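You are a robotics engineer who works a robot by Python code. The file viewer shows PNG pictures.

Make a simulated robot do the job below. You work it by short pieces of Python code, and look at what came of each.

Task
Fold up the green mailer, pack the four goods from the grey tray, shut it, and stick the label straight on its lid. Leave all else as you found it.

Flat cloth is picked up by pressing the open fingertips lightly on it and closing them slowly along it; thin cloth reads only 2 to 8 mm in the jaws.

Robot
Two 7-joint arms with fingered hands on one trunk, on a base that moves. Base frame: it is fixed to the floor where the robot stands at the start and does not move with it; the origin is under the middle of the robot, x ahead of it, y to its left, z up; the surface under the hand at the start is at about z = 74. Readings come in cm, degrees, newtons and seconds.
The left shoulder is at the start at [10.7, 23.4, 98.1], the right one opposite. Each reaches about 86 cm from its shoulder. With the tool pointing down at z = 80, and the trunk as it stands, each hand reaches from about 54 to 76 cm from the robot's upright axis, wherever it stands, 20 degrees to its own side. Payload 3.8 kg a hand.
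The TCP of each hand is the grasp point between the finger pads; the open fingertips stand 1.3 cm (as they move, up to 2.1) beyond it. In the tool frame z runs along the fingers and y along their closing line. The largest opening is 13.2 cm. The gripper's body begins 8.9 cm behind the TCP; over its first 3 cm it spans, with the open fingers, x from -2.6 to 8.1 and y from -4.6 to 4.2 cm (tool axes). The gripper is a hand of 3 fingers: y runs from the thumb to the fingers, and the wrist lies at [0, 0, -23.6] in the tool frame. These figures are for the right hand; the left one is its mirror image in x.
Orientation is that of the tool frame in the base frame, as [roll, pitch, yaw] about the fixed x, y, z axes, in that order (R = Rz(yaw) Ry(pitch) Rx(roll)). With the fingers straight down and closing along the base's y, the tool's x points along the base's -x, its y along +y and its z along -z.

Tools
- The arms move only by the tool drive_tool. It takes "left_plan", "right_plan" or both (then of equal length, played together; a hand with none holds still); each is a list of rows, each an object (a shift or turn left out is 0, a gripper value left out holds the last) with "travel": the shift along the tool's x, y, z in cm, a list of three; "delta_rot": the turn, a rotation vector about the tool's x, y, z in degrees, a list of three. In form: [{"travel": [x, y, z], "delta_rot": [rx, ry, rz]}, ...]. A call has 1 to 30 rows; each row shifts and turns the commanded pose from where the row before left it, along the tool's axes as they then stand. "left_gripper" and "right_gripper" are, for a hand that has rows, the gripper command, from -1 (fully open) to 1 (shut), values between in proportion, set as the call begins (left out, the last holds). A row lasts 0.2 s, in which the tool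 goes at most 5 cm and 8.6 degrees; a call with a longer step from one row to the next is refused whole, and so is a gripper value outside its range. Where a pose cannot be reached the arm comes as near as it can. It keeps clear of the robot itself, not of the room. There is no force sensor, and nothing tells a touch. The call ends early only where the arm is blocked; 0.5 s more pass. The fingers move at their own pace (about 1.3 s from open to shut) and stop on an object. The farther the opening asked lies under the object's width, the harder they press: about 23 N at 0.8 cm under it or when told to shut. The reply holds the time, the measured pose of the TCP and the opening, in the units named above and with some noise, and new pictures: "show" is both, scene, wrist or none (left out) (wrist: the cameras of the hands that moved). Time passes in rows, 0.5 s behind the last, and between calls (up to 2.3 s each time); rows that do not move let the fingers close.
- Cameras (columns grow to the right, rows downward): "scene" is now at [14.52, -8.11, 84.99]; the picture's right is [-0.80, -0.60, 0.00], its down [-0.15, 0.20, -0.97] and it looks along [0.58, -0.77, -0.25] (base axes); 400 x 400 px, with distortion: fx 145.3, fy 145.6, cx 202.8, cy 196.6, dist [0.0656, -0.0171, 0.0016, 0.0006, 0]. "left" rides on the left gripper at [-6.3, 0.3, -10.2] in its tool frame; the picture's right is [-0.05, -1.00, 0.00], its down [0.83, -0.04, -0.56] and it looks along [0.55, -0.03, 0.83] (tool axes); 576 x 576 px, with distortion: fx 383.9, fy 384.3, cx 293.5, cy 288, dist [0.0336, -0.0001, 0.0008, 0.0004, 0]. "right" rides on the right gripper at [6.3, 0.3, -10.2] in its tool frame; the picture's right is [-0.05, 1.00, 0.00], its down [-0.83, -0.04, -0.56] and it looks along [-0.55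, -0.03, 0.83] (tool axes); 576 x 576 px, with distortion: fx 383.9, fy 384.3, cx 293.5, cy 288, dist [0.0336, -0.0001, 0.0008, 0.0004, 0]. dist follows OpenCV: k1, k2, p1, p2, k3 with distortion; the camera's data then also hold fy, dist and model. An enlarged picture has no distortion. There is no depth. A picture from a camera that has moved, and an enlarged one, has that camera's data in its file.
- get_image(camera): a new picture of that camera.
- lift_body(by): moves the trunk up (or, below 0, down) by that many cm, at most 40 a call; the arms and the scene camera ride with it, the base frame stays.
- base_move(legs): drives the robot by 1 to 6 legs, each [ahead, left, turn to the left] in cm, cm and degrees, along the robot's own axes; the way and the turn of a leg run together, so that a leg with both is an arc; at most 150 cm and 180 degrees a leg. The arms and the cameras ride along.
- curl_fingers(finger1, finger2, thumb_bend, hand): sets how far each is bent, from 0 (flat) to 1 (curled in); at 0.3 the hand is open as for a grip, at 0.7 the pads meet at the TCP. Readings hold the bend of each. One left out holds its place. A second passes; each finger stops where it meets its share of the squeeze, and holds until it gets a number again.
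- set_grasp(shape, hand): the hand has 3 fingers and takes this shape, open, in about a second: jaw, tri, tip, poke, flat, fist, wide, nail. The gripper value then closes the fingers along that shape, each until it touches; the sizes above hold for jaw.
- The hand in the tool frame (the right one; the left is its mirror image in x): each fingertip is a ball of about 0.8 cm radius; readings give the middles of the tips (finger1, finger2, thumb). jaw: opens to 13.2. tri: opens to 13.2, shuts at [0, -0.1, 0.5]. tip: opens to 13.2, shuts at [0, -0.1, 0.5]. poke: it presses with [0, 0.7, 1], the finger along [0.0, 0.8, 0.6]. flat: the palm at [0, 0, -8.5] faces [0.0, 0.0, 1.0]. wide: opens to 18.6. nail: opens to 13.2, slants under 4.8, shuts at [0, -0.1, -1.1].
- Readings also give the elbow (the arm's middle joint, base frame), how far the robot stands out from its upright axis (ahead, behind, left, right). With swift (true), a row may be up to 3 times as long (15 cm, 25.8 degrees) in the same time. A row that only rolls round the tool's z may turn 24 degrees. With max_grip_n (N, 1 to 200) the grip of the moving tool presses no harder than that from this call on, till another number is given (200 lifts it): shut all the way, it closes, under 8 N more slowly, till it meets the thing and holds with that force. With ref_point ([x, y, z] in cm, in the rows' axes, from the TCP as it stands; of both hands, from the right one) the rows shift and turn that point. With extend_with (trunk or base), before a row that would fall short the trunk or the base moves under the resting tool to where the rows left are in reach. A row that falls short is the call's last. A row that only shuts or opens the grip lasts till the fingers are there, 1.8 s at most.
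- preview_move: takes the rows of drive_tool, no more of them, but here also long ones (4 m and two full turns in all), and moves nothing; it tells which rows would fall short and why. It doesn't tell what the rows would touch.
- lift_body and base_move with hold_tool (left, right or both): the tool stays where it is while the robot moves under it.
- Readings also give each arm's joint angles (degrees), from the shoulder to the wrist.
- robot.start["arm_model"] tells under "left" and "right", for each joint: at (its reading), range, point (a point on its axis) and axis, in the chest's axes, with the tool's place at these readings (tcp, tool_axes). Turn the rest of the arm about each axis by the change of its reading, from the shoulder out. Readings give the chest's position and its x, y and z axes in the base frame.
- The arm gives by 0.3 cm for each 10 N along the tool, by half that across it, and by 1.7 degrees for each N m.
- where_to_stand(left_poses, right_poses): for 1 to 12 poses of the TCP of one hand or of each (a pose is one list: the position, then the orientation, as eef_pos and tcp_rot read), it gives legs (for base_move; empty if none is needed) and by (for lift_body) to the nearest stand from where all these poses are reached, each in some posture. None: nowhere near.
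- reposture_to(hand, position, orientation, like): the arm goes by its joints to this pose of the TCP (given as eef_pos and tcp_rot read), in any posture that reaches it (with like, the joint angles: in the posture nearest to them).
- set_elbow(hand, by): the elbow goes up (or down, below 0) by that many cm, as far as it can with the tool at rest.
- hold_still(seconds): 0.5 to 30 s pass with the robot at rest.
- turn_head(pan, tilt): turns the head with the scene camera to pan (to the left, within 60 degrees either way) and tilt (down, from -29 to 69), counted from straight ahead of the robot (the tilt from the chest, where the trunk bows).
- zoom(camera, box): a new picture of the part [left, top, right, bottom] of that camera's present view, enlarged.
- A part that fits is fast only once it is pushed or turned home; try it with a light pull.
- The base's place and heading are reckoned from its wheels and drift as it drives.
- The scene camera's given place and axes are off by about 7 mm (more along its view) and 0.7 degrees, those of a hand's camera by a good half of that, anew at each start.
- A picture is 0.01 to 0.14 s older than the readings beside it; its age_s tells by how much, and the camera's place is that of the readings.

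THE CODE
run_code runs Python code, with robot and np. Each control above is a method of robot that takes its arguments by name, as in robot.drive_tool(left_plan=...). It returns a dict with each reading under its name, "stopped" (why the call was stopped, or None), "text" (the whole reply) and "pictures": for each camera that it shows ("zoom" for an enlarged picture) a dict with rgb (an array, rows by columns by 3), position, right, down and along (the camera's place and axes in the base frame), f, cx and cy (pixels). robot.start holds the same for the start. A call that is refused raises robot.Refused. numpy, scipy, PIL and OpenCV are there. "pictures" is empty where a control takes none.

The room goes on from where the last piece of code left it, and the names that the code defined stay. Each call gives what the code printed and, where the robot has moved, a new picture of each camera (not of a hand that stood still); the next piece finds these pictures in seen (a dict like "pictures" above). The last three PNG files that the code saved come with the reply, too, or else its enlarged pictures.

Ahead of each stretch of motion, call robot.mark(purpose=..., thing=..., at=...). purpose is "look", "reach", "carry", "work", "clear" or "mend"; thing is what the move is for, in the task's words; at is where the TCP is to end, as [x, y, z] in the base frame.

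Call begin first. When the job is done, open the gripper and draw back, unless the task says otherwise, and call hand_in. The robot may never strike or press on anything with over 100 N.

Request:
begin()

```text
The code runs in /workdir/runs/start0.
time_s: 0.0
left_eef_pos: [47.25, -4.19, 83.83]
left_tcp_rot: [179.9, -0.1, 180.0]
left_width: 13.22
left_shape: jaw
left_bend: [0.3, 0.3, 0.3]
left_fingertips: [[-1.17, 7.45, 0.5], [1.21, 7.36, 0.54], [-0.03, -7.51, 0.44]]
left_joint angles: [118.5, 31.0, -54.9, 93.5, -91.9, 109.9, -2.6]
left_elbow: [42.99, 23.52, 97.22]
right_eef_pos: [35.01, -44.52, 96.54]
right_tcp_rot: [180.0, 0.0, -180.0]
right_width: 13.21
right_shape: jaw
right_bend: [0.3, 0.3, 0.3]
right_fingertips: [[1.22, 7.42, 0.51], [-1.17, 7.45, 0.58], [-0.03, -7.51, 0.43]]
right_joint angles: [-42.9, 100.0, 108.3, 107.6, -66.3, 115.2, 119.3]
right_elbow: [10.46, -55.1, 106.4]
trunk travel left (down, up): [-27.5, 20.7]
robot x, y, heading: [0.54, 0.19, -0.1]
stands out: [56.0, 29.4, 31.2, 62.1]
chest position: [5.99, 0.02, 97.79]
chest axes: [[0.8296, 0.0, -0.5584], [0.0, 1.0, 0.0], [0.5584, 0.0, 0.8296]]
head pan, tilt: [-53.2, 14.7]
at 0 s; pictures: scene, right, left
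```

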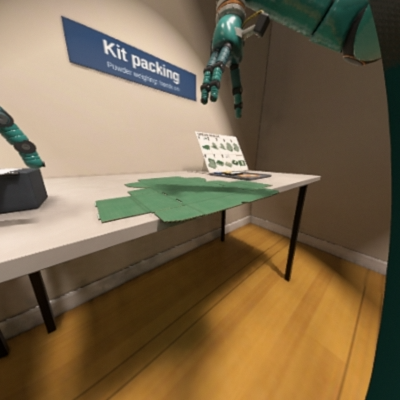

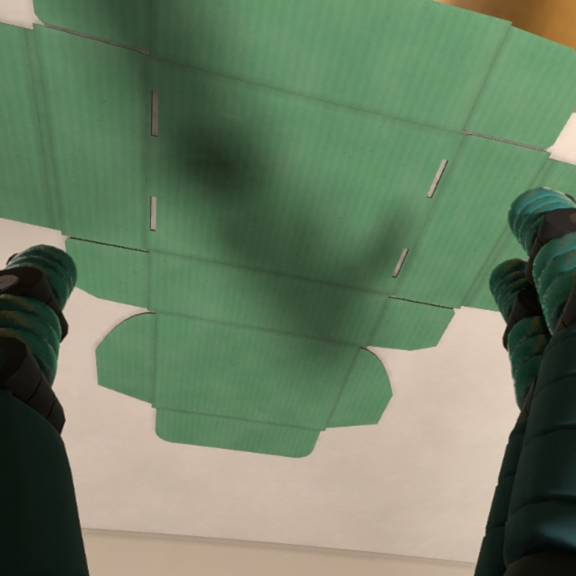

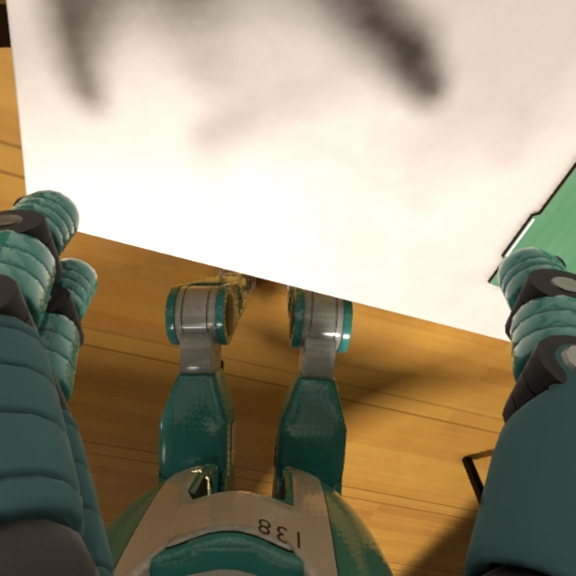

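```python
import json
s=robot.start
for k,v in s.items():
    if k not in('pictures','text'): print(k, v)
for c,p in s['pictures'].items():
    print(c,{k:v for k,v in p.items() if k!='rgb'})
r=robot.zoom(camera='scene',box=[185,120,275,190])
r=robot.zoom(camera='scene',box=[85,110,305,260])
```

```text
stopped None
time_s 0.0
left_eef_pos [47.25, -4.19, 83.83]
left_tcp_rot [179.9, -0.1, 180.0]
left_width 13.22
left_shape jaw
left_bend [0.3, 0.3, 0.3]
left_fingertips [[-1.17, 7.45, 0.5], [1.21, 7.36, 0.54], [-0.03, -7.51, 0.44]]
left_joint angles [118.5, 31.0, -54.9, 93.5, -91.9, 109.9, -2.6]
left_elbow [42.99, 23.52, 97.22]
right_eef_pos [35.01, -44.52, 96.54]
right_tcp_rot [180.0, 0.0, -180.0]
right_width 13.21
right_shape jaw
right_bend [0.3, 0.3, 0.3]
right_fingertips [[1.22, 7.42, 0.51], [-1.17, 7.45, 0.58], [-0.03, -7.51, 0.43]]
right_joint angles [-42.9, 100.0, 108.3, 107.6, -66.3, 115.2, 119.3]
right_elbow [10.46, -55.1, 106.4]
trunk travel left (down, up) [-27.5, 20.7]
robot x, y, heading [0.54, 0.19, -0.1]
stands out [56.0, 29.4, 31.2, 62.1]
chest position [5.99, 0.02, 97.79]
chest axes [[0.8296, 0.0, -0.5584], [0.0, 1.0, 0.0], [0.5584, 0.0, 0.8296]]
head pan, tilt [-53.2, 14.7]
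arm_model {'left': {'at': [118.46, 31.05, -54.87, 93.53, -91.86, 109.87, -2.61], 'range': [[-66.0, 170.0], [-23.0, 147.0], [-147.0, 147.0], [2.0, 144.0], [-164.0, 164.0], [-115.0, 115.0], [-172.0, 172.0]], 'point': [[2.0, 17.39, 0.0], [3.79, 23.4, 2.88], [12.05, 24.29, 7.84], [31.01, 23.6, 20.41], [32.04, 14.76, 24.9], [28.92, -4.26, 31.08], [31.99, -4.26, 26.52]], 'axis': [[0.0, -0.9553, -0.2955], [-0.4766, -0.2598, 0.8399], [-0.8535, -0.0921, -0.5128], [0.5109, -0.3407, -0.7892], [0.1543, 0.9395, -0.3057], [0.8286, 0.0454, 0.558], [-0.5586, -0.0001, 0.8295]], 'slides': [False, False, False, False, False, False, False], 'tcp': [42.12, -4.25, 11.48], 'tool_axes': [[-0.8295, 0.0, -0.5586], [0.0, 1.0, 0.0001], [0.5586, 0.0001, -0.8295]]}, 'right': {'at': [-42.85, 100.05, 108.25, 107.63, -66.3, 115.16, 119.26], 'range': [[-66.0, 170.0], [-23.0, 147.0], [-147.0, 147.0], [2.0, 144.0], [-164.0, 164.0], [-115.0, 115.0], [-172.0, 172.0]], 'point': [[2.0, -17.39, 0.0], [0.61, -24.13, 0.52], [-0.2, -33.56, 2.51], [-0.9, -55.1, 9.82], [3.21, -53.5, 18.77], [11.66, -44.55, 34.83], [14.73, -44.55, 30.27]], 'axis': [[0.0, -0.9553, 0.2955], [-0.7331, 0.201, 0.6497], [-0.0845, -0.9749, 0.2062], [-0.9076, 0.1607, 0.3879], [0.4176, 0.4423, 0.7937], [-0.4051, 0.8725, -0.2731], [0.5586, -0.0002, -0.8294]], 'slides': [False, False, False, False, False, False, False], 'tcp': [24.86, -44.56, 15.23], 'tool_axes': [[-0.8294, 0.0002, -0.5586], [0.0003, 1.0, -0.0001], [0.5586, -0.0002, -0.8294]]}}
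scene {'position': array([14.52, -8.11, 84.99]), 'right': array([-0.8012, -0.5984,  0.    ]), 'down': array([-0.1521,  0.2036, -0.9672]), 'along': array([ 0.5788, -0.7749, -0.2541]), 'f': 145.3, 'cx': 202.8, 'cy': 196.6, 'fy': 145.6, 'dist': array([ 0.0656, -0.0171,  0.0016,  0.0006,  0.    ]), 'model': 'radial', 'age_s': 0.045}
right {'position': array([ 28.63, -44.11, 106.76]), 'right': array([ 0.0511,  0.9987, -0.0012]), 'down': array([ 0.829 , -0.0417,  0.5577]), 'along': array([ 0.5569, -0.0295, -0.8301]), 'f': 383.9, 'cx': 293.5, 'cy': 288.0, 'fy': 384.3, 'dist': array([ 0.0336, -0.0001,  0.0008,  0.0004,  0.    ]), 'model': 'radial', 'age_s': 0.044}
left {'position': array([53.55, -3.93, 94.04]), 'right': array([ 5.300e-02, -9.986e-01, -8.000e-04]), 'down': array([-0.8303, -0.0445,  0.5554]), 'along': array([-0.5547, -0.0288, -0.8315]), 'f': 383.9, 'cx': 293.5, 'cy': 288.0, 'fy': 384.3, 'dist': array([ 0.0336, -0.0001,  0.0008,  0.0004,  0.    ]), 'model': 'radial', 'age_s': 0.022}
at 0 s; pictures: 002_zoom.png, 003_zoom.png
```

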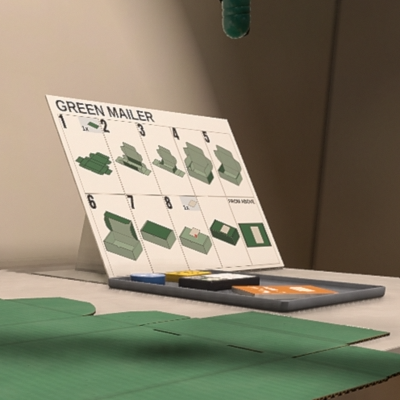

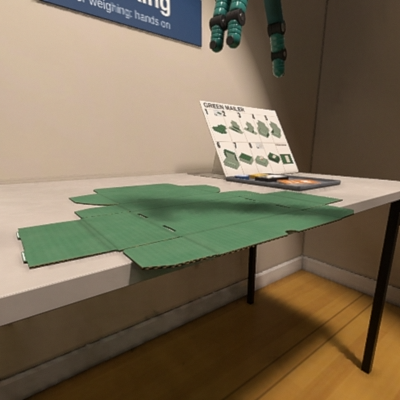

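```python
from PIL import Image
import cv2
def Z(cam,box,name=None,up=2):
    r=robot.zoom(camera=cam,box=box)
    p=r['pictures']['zoom']
    if name:
        im=Image.fromarray(p['rgb']); im=im.resize((im.width*up,im.height*up),Image.LANCZOS); im.save(name)
    return p
p=Z('scene',[193,135,227,169],'a.png')
p=Z('scene',[218,135,252,169],'b.png')
p=Z('scene',[200,150,275,190],'c.png')
print(p['rgb'].shape,{k:v for k,v in p.items() if k!='rgb'})
```

```text
(400, 400, 3) {'position': array([14.52, -8.11, 84.99]), 'right': array([-0.8012, -0.5984,  0.    ]), 'down': array([-0.1521,  0.2036, -0.9672]), 'along': array([ 0.5788, -0.7749, -0.2541]), 'f': 786.9, 'cx': 14.9, 'cy': 343.0, 'age_s': 0.045}
at 0 s; pictures: a.png, b.png, c.png
```

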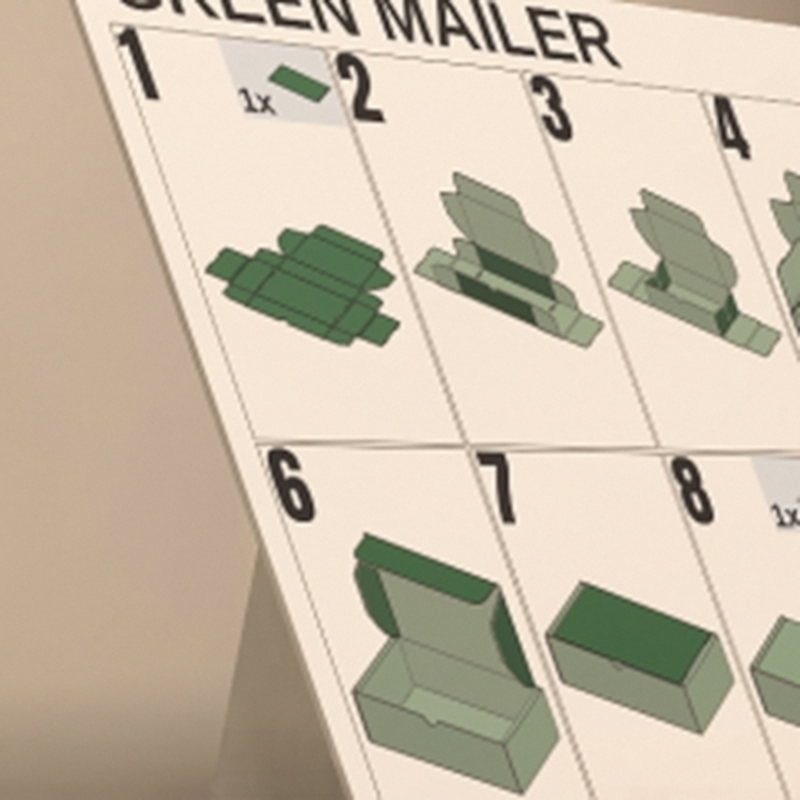

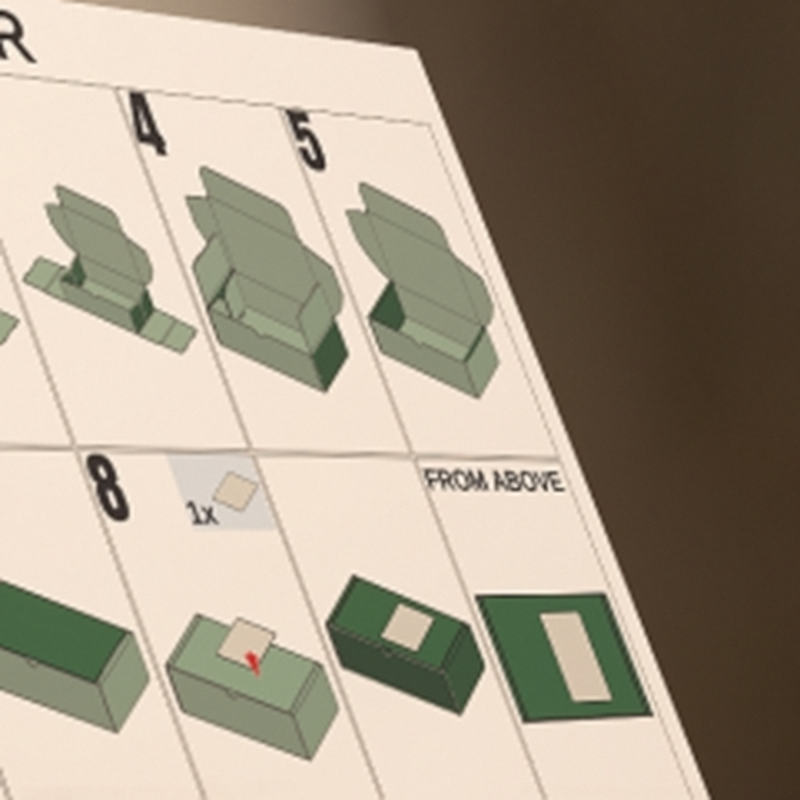

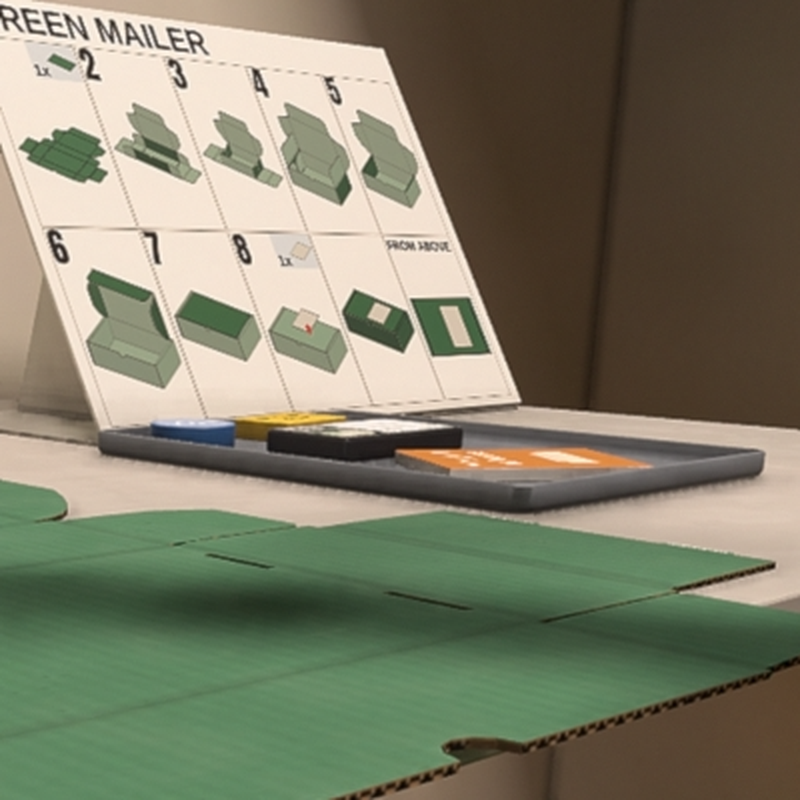

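```python
from scipy.spatial.transform import Rotation as Rot
def ray(p,uv):
    uv=np.atleast_2d(np.array(uv,float))
    f=p['f'];fy=p.get('fy',f)
    if 'dist' in p and p['dist'] is not None:
        K=np.array([[f,0,p['cx']],[0,fy,p['cy']],[0,0,1]])
        n=cv2.undistortPoints(uv.reshape(-1,1,2),K,np.array(p['dist'],float)).reshape(-1,2)
    else:
        n=np.c_[(uv[:,0]-p['cx'])/f,(uv[:,1]-p['cy'])/fy]
    d=n[:,:1]*p['right']+n[:,1:]*p['down']+p['along']
    return d/np.linalg.norm(d,axis=1,keepdims=True)
def onz(p,uv,z):
    d=ray(p,uv);o=np.array(p['position'])
    return o+d*((z-o[2])/d[:,2:3])
def proj(p,P):
    P=np.atleast_2d(np.array(P,float))-p['position']
    c=np.c_[P@p['right'],P@p['down'],P@p['along']]
    f=p['f'];fy=p.get('fy',f)
    K=np.array([[f,0,p['cx']],[0,fy,p['cy']],[0,0,1]])
    D=np.array(p['dist'],float) if 'dist' in p and p['dist'] is not None else np.zeros(5)
    uv,_=cv2.projectPoints(c,np.zeros(3),np.zeros(3),K,D)
    return uv.reshape(-1,2)
def tri(*obs):
    A=np.zeros((3,3));b=np.zeros(3)
    for p,uv in obs:
        d=ray(p,uv)[0];M=np.eye(3)-np.outer(d,d);A+=M;b+=M@np.array(p['position'])
    X=np.linalg.solve(A,b)
    res=[np.linalg.norm(np.cross(ray(p,uv)[0],X-p['position'])) for p,uv in obs]
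    return X,np.round(res,2)
def ortho(p,z,x0,x1,y0,y1,ppc=10,grid=5):
    # top view: image up = +x, image left = +y
    xs=np.arange(x1,x0,-1/ppc);ys=np.arange(y1,y0,-1/ppc)
    Y,X=np.meshgrid(ys,xs)
    P=np.c_[X.ravel(),Y.ravel(),np.full(X.size,z)]
    uv=proj(p,P).astype(np.float32)
    dep=(P-p['position'])@p['along']
    cr=np.hypot((P-p['position'])@p['right'],(P-p['position'])@p['down'])/np.maximum(dep,1e-6)
    uv[(dep<=0.5)|(cr>1.75)]=-10
    im=cv2.remap(p['rgb'],uv[:,0].reshape(X.shape),uv[:,1].reshape(X.shape),cv2.INTER_CUBIC)
    im=np.ascontiguousarray(im)
    if grid:
        for x in np.arange(np.ceil(x0/grid)*grid,x1,grid):
            r=int(round((x1-x)*ppc));cv2.line(im,(0,r),(12,r),(255,0,0),1);cv2.putText(im,'%g'%x,(14,r+4),0,0.4,(255,0,0),1)
        for y in np.arange(np.ceil(y0/grid)*grid,y1,grid):
            c=int(round((y1-y)*ppc));cv2.line(im,(c,0),(c,12),(255,0,0),1);cv2.putText(im,'%g'%y,(c-10,24),0,0.4,(255,0,0),1)
    return im
def sv(im,name,up=1):
    im=Image.fromarray(im)
    if up!=1: im=im.resize((int(im.width*up),int(im.height*up)),Image.LANCZOS)
    im.save(name)
P0={c:p for c,p in robot.start['pictures'].items()}
sv(ortho(P0['right'],74.2,15,90,-85,-5,12),'a.png')
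sv(ortho(P0['scene'],74.2,15,100,-105,0,8),'b.png')
sv(P0['right']['rgb'],'c.png',2)
```

```text
at 0 s; pictures: a.png, b.png, c.png
```

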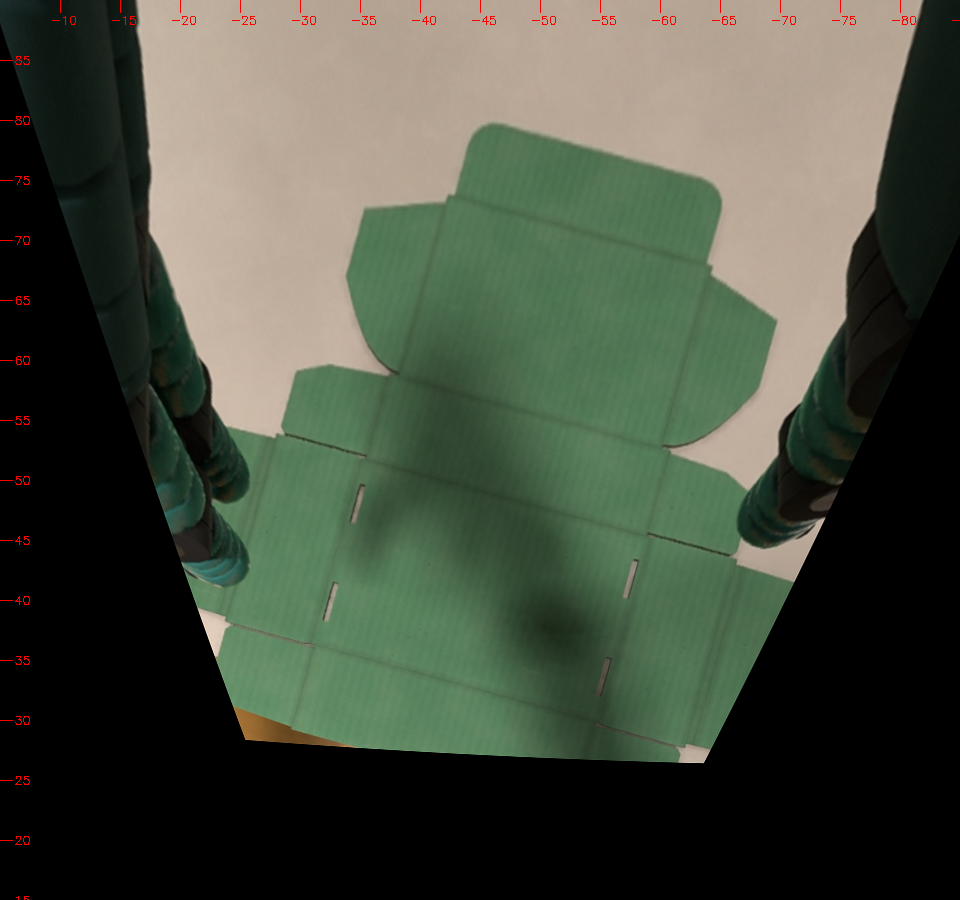

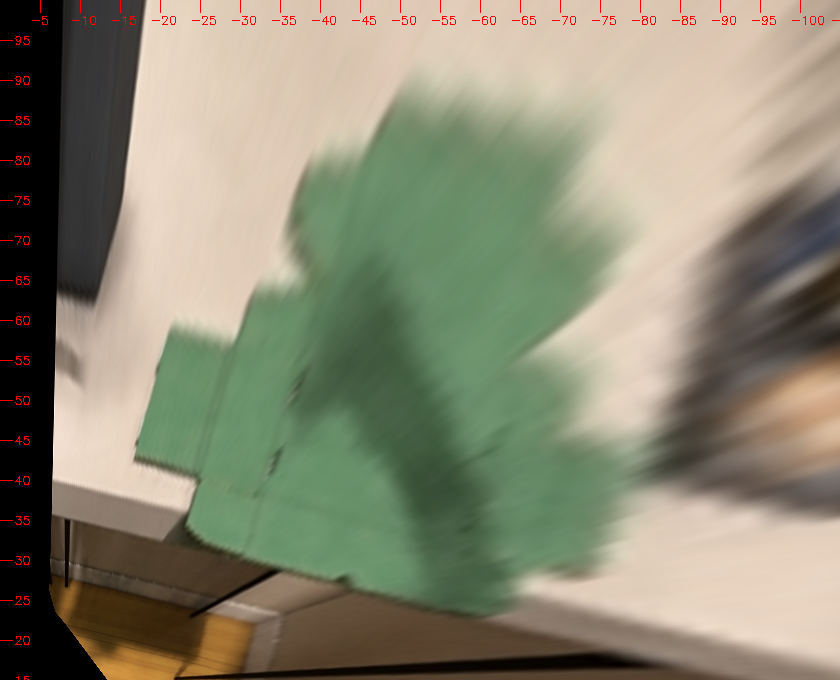

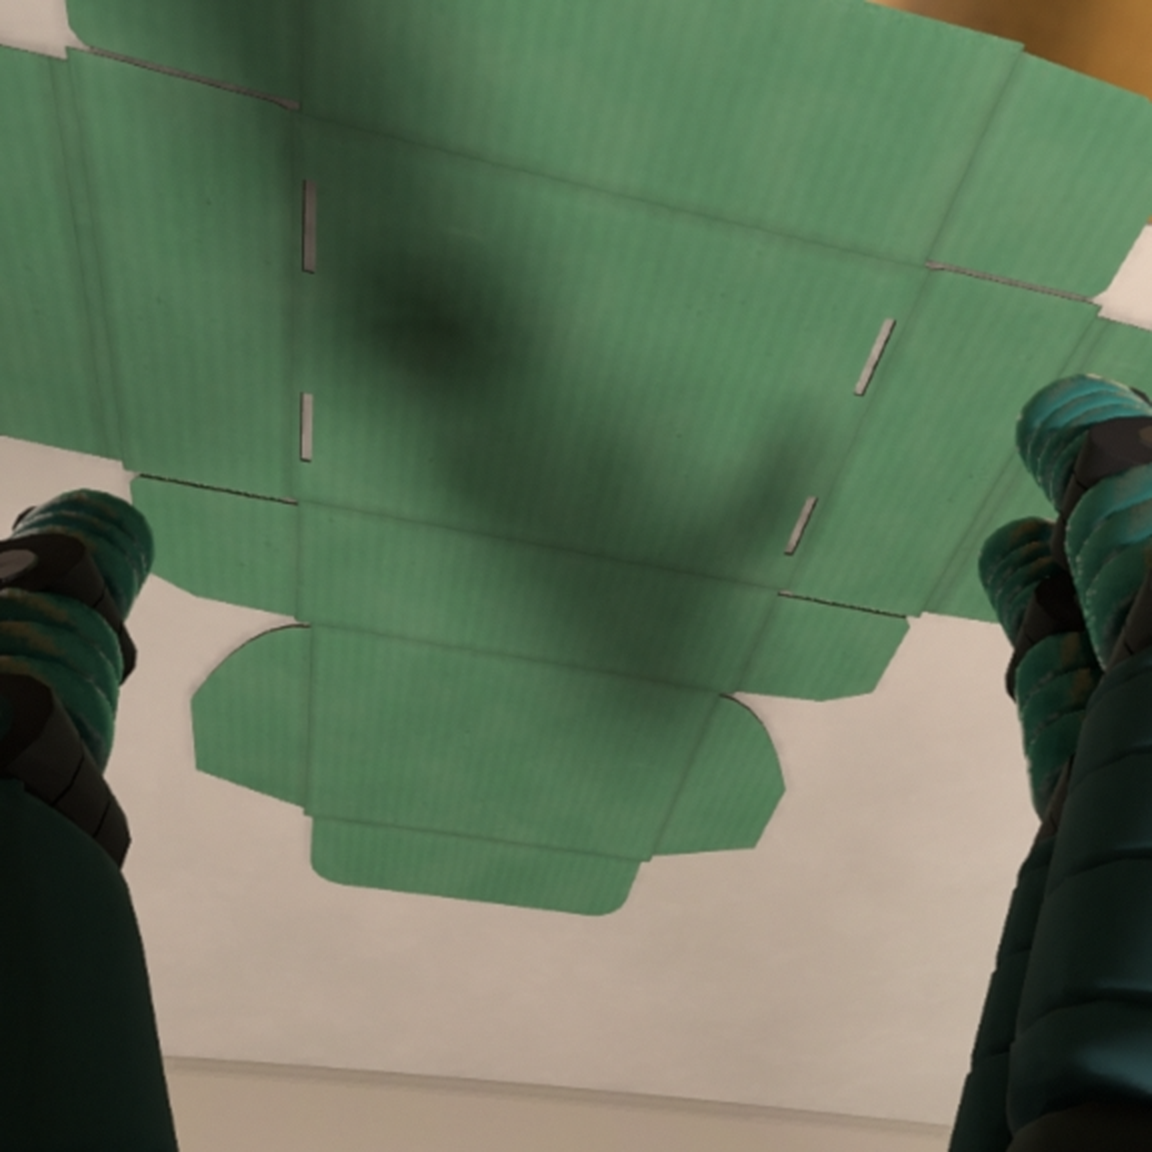

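```python
robot.mark(purpose='look',thing='label and table',at=[47.25,-4.19,83.83])
r=robot.turn_head(pan=-5,tilt=14)
print(r['text'])
P1=r['pictures']['scene']
sv(P1['rgb'],'a.png',2)
```

```text
time_s: 1.6
left_eef_pos: [47.26, -4.19, 83.83]
left_tcp_rot: [179.9, -0.1, 180.0]
left_width: 13.22
left_shape: jaw
left_bend: [0.3, 0.3, 0.3]
left_fingertips: [[-1.17, 7.45, 0.5], [1.21, 7.36, 0.54], [-0.03, -7.51, 0.44]]
left_joint angles: [118.5, 31.1, -54.9, 93.5, -91.9, 109.9, -2.6]
left_elbow: [42.99, 23.52, 97.22]
right_eef_pos: [35.01, -44.52, 96.54]
right_tcp_rot: [180.0, 0.0, -180.0]
right_width: 13.21
right_shape: jaw
right_bend: [0.3, 0.3, 0.3]
right_fingertips: [[1.22, 7.42, 0.51], [-1.17, 7.45, 0.58], [-0.03, -7.51, 0.43]]
right_joint angles: [-42.9, 100.0, 108.3, 107.6, -66.3, 115.2, 119.3]
right_elbow: [10.46, -55.1, 106.4]
trunk travel left (down, up): [-27.5, 20.7]
robot x, y, heading: [0.54, 0.19, -0.1]
stands out: [56.0, 29.4, 31.2, 62.1]
chest position: [5.99, 0.02, 97.79]
chest axes: [[0.8296, 0.0, -0.5584], [0.0, 1.0, 0.0], [0.5584, 0.0, 0.8296]]
head pan, tilt: [-5.1, 14.0]
at 2 s; pictures: scene, a.png
```

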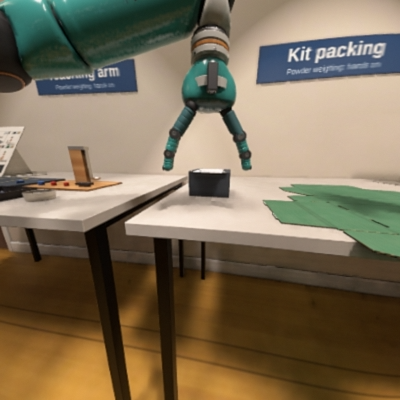

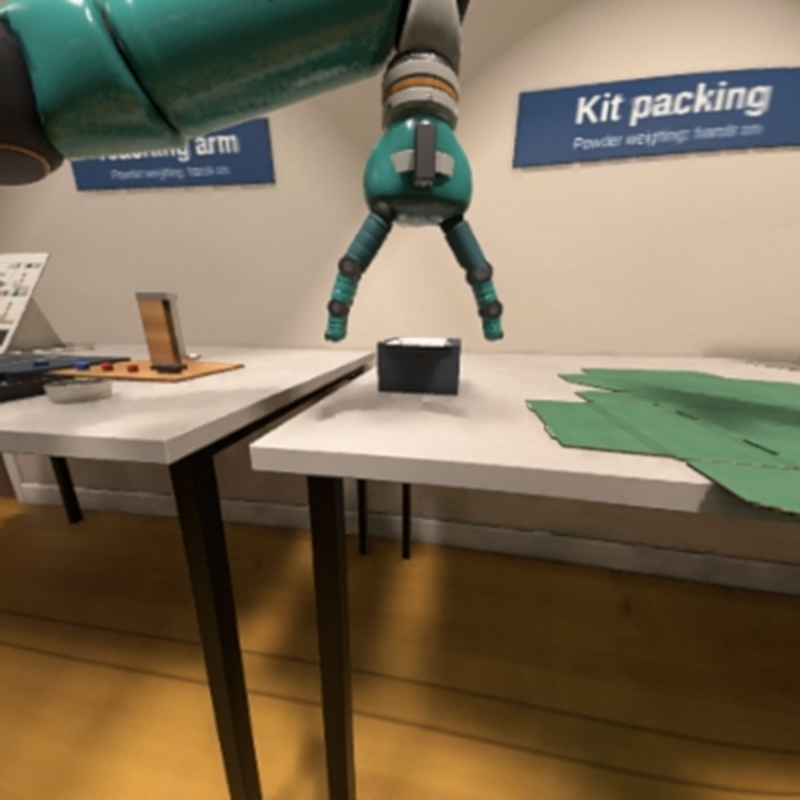

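```python
print({k:v for k,v in P1.items() if k!='rgb'})
Zp=Z('scene',[180,155,240,215],'a.png')
Zh=Z('scene',[145,45,275,175],'b.png')
Zt=Z('scene',[240,140,400,300],'c.png')
print(onz(P1,[[126,222],[350,241],[189,196],[229,197]],74))
print(onz(P0['left'],[[82,233],[500,341],[25,195],[10,20]],74))
```

```text
{'position': array([18.54, -0.89, 85.13]), 'right': array([-0.0881, -0.9961,  0.    ]), 'down': array([-0.2402,  0.0212, -0.9705]), 'along': array([ 0.9667, -0.0855, -0.2411]), 'f': 145.3, 'cx': 202.8, 'cy': 196.6, 'fy': 145.6, 'dist': array([ 0.0656, -0.0171,  0.0016,  0.0006,  0.    ]), 'model': 'radial', 'age_s': 0.036}
[[ 45.10762094  11.02033872  74.        ]
 [ 35.89016369 -23.07739093  74.        ]
 [ 64.36049003  -0.46846612  74.        ]
 [ 61.93504736 -12.97492699  74.        ]]
[[ 43.29208117   7.57431722  74.        ]
 [ 36.60194597 -18.93239641  74.        ]
 [ 45.37020298   9.98381183  74.        ]
 [ 53.04535068   7.9745681   74.        ]]
at 2 s; pictures: a.png, b.png, c.png
```

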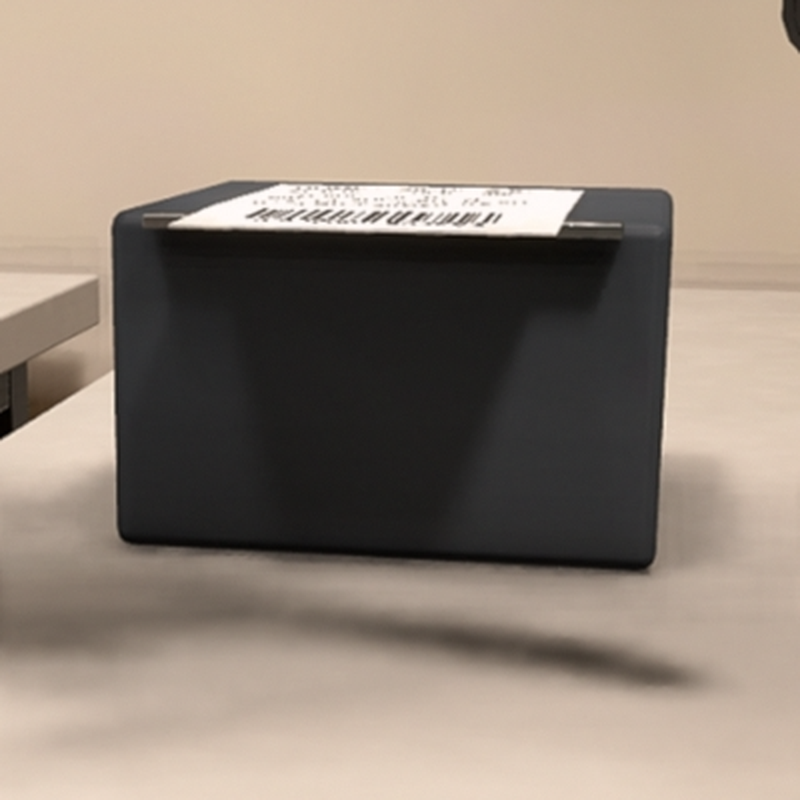

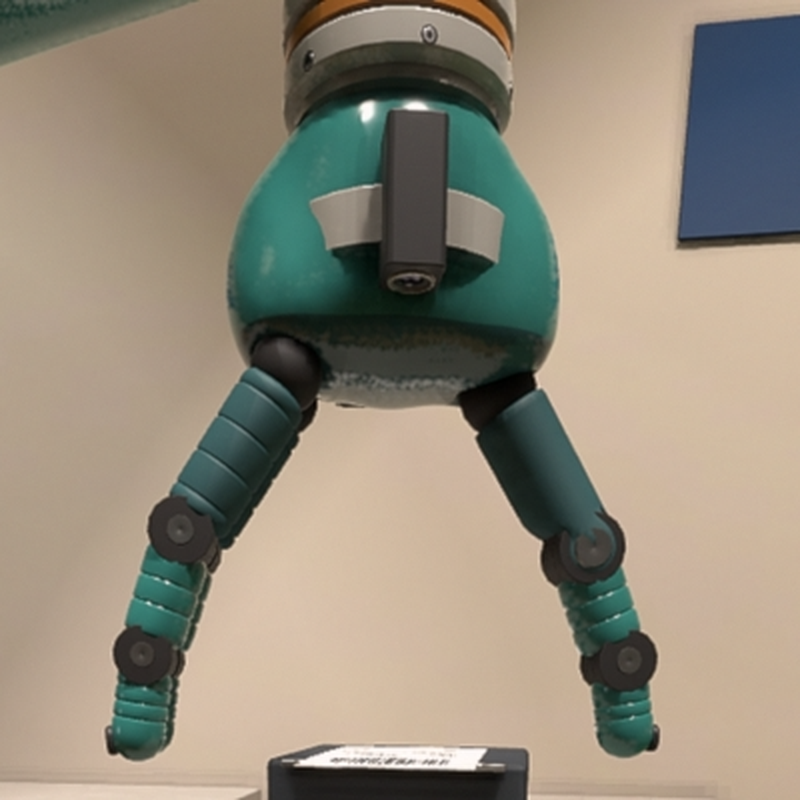

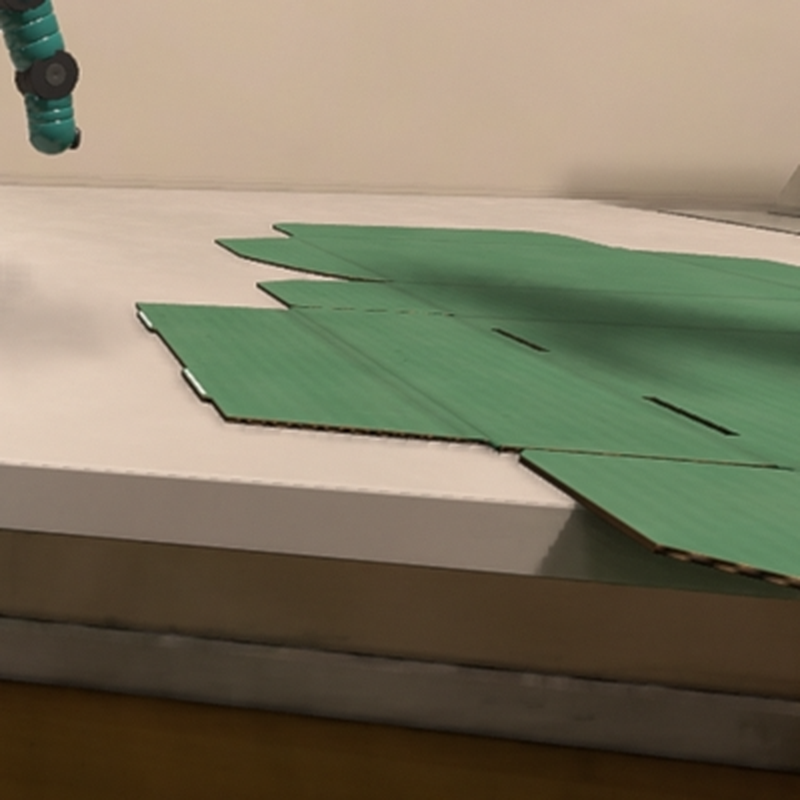

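```python
A=Z('right',[130,40,250,160],'a.png')
B=Z('right',[380,110,520,250],'b.png')
C=Z('left',[456,150,576,300],'c.png')
# triangulate inner-wall front-left corner and slots
pr=P0['right']
print(tri((P0['left'],[489.5,283]),(Zt,[226/2,418/2])))
print(tri((pr,[888/2,320/2]),(Zt,[731/2,434/2])))
print(tri((pr,[860/2,394/2]),(Zt,[648/2,397/2])))
print(tri((pr,[812/2,497/2]),(Zt,[544/2,350/2])))
print(tri((pr,[1021/2,46/2]),(Zt,[800/2,584/2])))
def T(p,rpy): return list(p)+list(rpy)
print(robot.where_to_stand(left_poses=[T([41,-38,76],[180,0,166]),T([52,-40,76],[180,0,166]),T([30,-38,76],[180,0,166])],right_poses=[T([41,-50,76],[180,0,166]),T([52,-52,76],[180,0,166]),T([28,-50,76],[180,0,166])]))
```

```text
(array([ 41.35142776, -16.58365953,  74.37196631]), array([0.13, 0.13]))
(array([ 38.32750282, -32.2392844 ,  74.53860893]), array([0.09, 0.09]))
(array([ 41.34579753, -32.95762493,  74.61481048]), array([0.03, 0.03]))
(array([ 46.3539885 , -34.40545743,  74.6303497 ]), array([0.1, 0.1]))
(array([ 31.14985683, -27.69020993,  72.82198844]), array([1.97, 1.97]))
{'stopped': None, 'text': 'legs: [[15.0, -7.5, 0.0], [0.0, 0.0, -30.0]]\nby: 0.0', 'legs': [[15.0, -7.5, 0.0], [0.0, 0.0, -30.0]], 'by': 0.0, 'pictures': {}}
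at 2 s; pictures: scene, a.png, b.png, c.png
```

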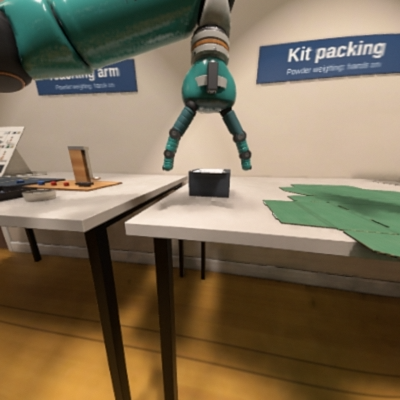

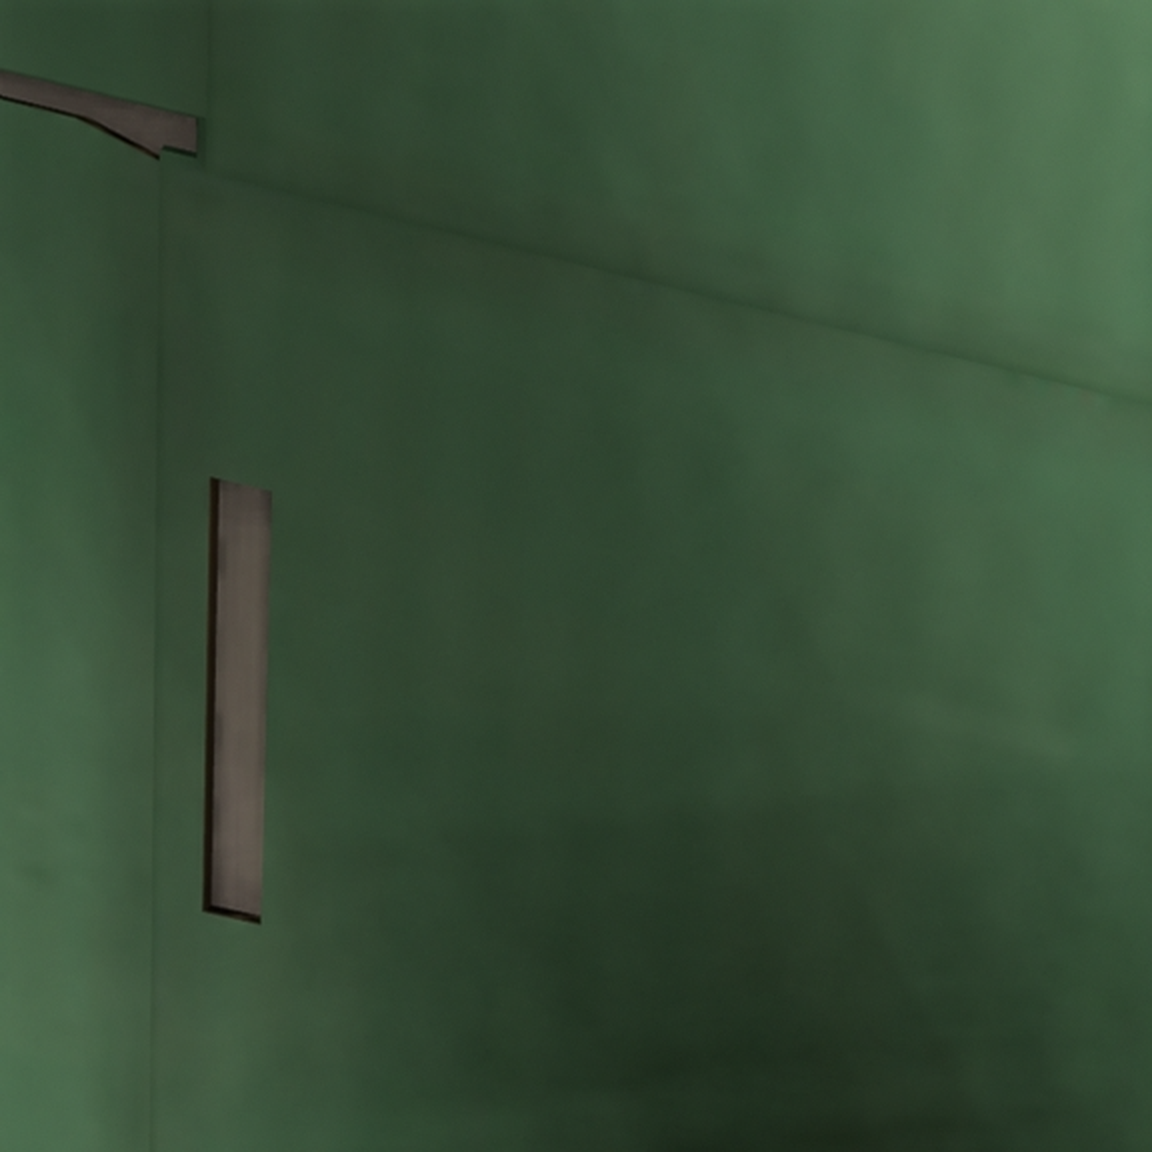

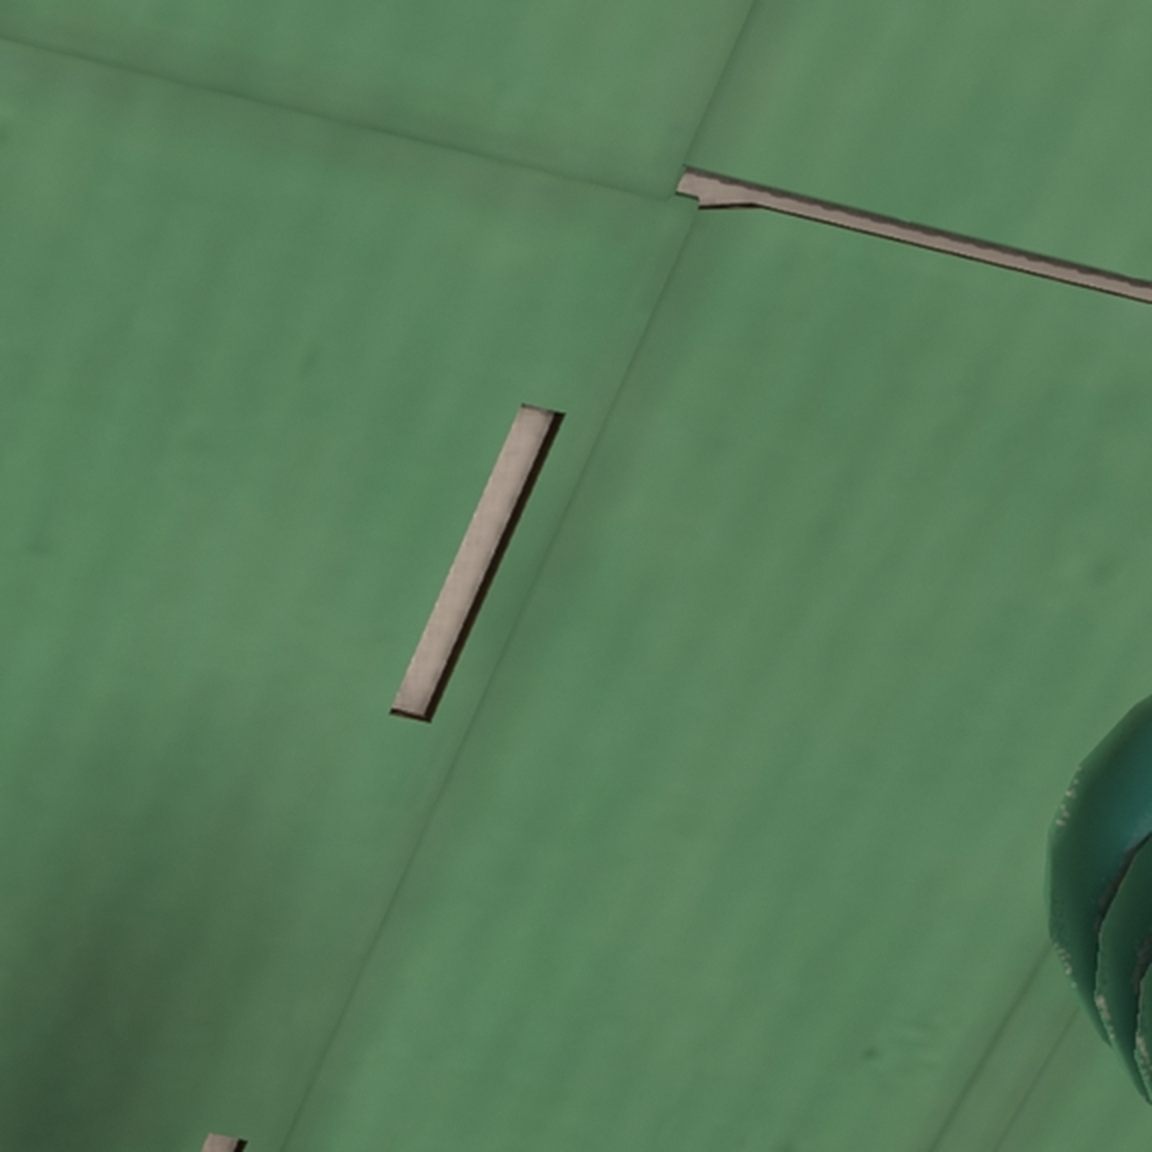

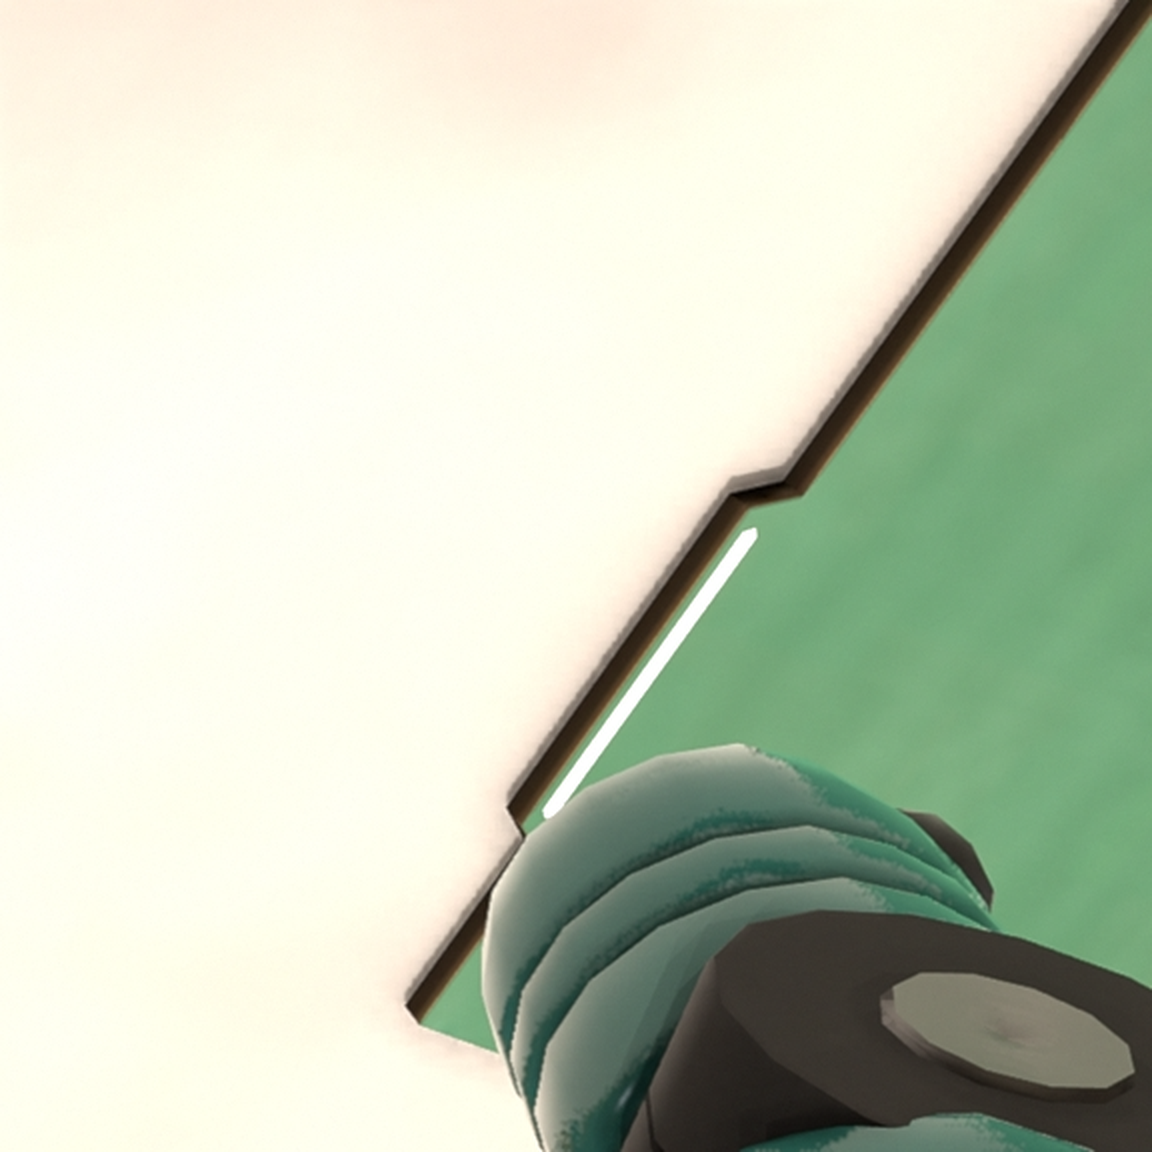

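```python
from scipy.optimize import least_squares
AM=robot.start['arm_model']
def rotv(a,t):
    a=np.array(a,float);a/=np.linalg.norm(a)
    K=np.array([[0,-a[2],a[1]],[a[2],0,-a[0]],[-a[1],a[0],0]])
    return np.eye(3)+np.sin(t)*K+(1-np.cos(t))*K@K
def fk(h,q,chest,full=False):
    m=AM[h];R=np.eye(3);t=np.zeros(3);pts=[];axs=[]
    for i in range(7):
        p=np.array(m['point'][i]);pts.append(R@p+t);axs.append(R@np.array(m['axis'][i]))
        Ri=rotv(m['axis'][i],np.radians(q[i]-m['at'][i]))
        t=t+R@(p-Ri@p);R=R@Ri
    P=R@np.array(m['tcp'])+t;Rt=R@np.array(m['tool_axes']).T
    cp,cR=chest
    if full: return cp+cR@P,cR@Rt,np.array([cp+cR@p for p in pts]),np.array([cR@a for a in axs])
    return cp+cR@P,cR@Rt
def chest_of(r): return np.array(r['chest position']),np.array(r['chest axes']).T
print(fk('left',s['left_joint angles'],chest_of(s),True))
def ik1(h,P,R,chest,q0,iters=60):
    lo,hi=np.array(AM[h]['range']).T
    q=np.array(q0,float)
    for it in range(iters):
        p,Rt,pts,axs=fk(h,q,chest,True)
        e=np.r_[P-p,20*Rot.from_matrix(R@Rt.T).as_rotvec()]
        if np.linalg.norm(e)<0.02: break
        J=np.r_[np.cross(axs,p-pts).T,20*axs.T]
        free=np.ones(7,bool)
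        for k in range(3):
            Jf=J*free
            dq=np.degrees(Jf.T@np.linalg.solve(Jf@Jf.T+2.0*np.eye(6),e))
            bad=((q>=hi-1e-6)&(dq>0))|((q<=lo+1e-6)&(dq<0))
            if not bad.any(): break
            free&=~bad
        n=np.abs(dq).max()
        if n>20: dq*=20/n
        q=np.clip(q+dq,lo,hi)
    return q,np.linalg.norm(e)
def ik(h,P,R,chest,n=6,seed=0):
    rng=np.random.default_rng(seed);lo,hi=np.array(AM[h]['range']).T
    best=None
    for k in range(n):
        q0=np.array([[40,40,-10,80,-70,70,0],[40,40,10,80,70,70,0]][k%2],float)+ (rng.normal(0,35,7) if k>1 else 0)
        q,e=ik1(h,np.array(P,float),R,chest,np.clip(q0,lo,hi))
        if best is None or e<best[1]: best=(q,e)
        if e<0.1: break
    return best
Rd=np.array([[-1,0,0],[0,1,0],[0,0,-1.]])
for name,ch in [('now',chest_of(s)),('up108',(np.array([3,0,108.]),rotv([0,1,0],np.radians(15)))),('up118',(np.array([0,0,118.5]),np.eye(3)))]:
    print(name)
    for x in range(70,19,-5):
        print(x,''.join('#' if ik('right',[x,y,76],Rd,ch,4)[1]<0.1 else '.' for y in range(30,-61,-10)))
```

```text
(array([47.34638707, -4.24822733, 83.79930378]), array([[-1.00007489e+00,  1.89304980e-04,  1.06829141e-03],
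       [ 1.34503570e-04,  9.99999501e-01,  1.00291021e-03],
       [-1.06815704e-03,  9.86034642e-04, -1.00007440e+00]]), array([[  7.6492    ,  17.41      ,  96.6732    ],
       [ 10.74247726,  23.41963078,  98.0642827 ],
       [ 20.36575066,  24.29980952,  97.57079289],
       [ 43.11338687,  23.58624789,  97.42028578],
       [ 46.4695904 ,  14.74331107, 100.56765856],
       [ 47.32030324,  -4.27956243, 107.43031151],
       [ 47.32552432,  -4.27459906, 101.9330522 ]]), array([[-0.1650072 , -0.9553    , -0.2451468 ],
       [ 0.0729261 , -0.25970161,  0.96299327],
       [-0.9945262 , -0.09108506,  0.05075408],
       [-0.01683135, -0.34036142, -0.94012981],
       [-0.04211   ,  0.93964214, -0.33944968],
       [ 0.99900715,  0.04509126,  0.00111287],
       [-0.00106829, -0.00100291,  1.0000744 ]]))
now
70 ....####..
65 ...######.
60 ..########
55 .#########
50 .#########
45 .#########
40 ##########
35 ##########
30 ####...###
25 ####....##
20 ####....##
up108
70 ..........
65 ....####..
60 ...######.
55 ..########
50 .#########
45 .#########
40 .#########
35 .#########
30 ##########
25 ####...###
20 .###...###
up118
70 ..........
65 ..........
60 ....####..
55 ...######.
50 ..########
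45 ..########
40 .#########
35 .#########
30 .#########
25 .#########
20 .#########
at 2 s; pictures: none, as the robot has not moved
```

```python
robot.mark(purpose='reach',thing='green mailer',at=[47.25,-4.19,99])
r=robot.lift_body(by=16)
print(r['text'])
```

```text
time_s: 4.0
left_eef_pos: [47.33, -4.24, 99.66]
left_tcp_rot: [179.7, 0.2, 180.0]
left_width: 13.22
left_shape: jaw
left_bend: [0.3, 0.3, 0.3]
left_fingertips: [[-1.17, 7.45, 0.5], [1.21, 7.36, 0.54], [-0.03, -7.51, 0.44]]
left_joint angles: [109.6, 28.9, -63.4, 83.8, -87.6, 101.1, -11.2]
left_elbow: [38.78, 23.59, 117.66]
right_eef_pos: [35.03, -44.63, 112.58]
right_tcp_rot: [180.0, -0.2, 180.0]
right_width: 13.21
right_shape: jaw
right_bend: [0.3, 0.3, 0.3]
right_fingertips: [[1.22, 7.42, 0.51], [-1.17, 7.45, 0.58], [-0.03, -7.51, 0.43]]
right_joint angles: [-27.0, 109.0, 72.4, 100.5, -66.5, 110.8, 115.8]
right_elbow: [9.15, -54.17, 124.66]
trunk travel left (down, up): [-43.5, 4.7]
robot x, y, heading: [0.55, 0.19, -0.1]
stands out: [56.0, 28.0, 31.4, 61.1]
chest position: [1.8, -0.02, 113.9]
chest axes: [[0.9486, 0.0001, -0.3164], [0.0, 1.0, 0.0001], [0.3164, -0.0001, 0.9486]]
head pan, tilt: [-5.0, 14.0]
at 4 s; pictures: scene, right, left
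```

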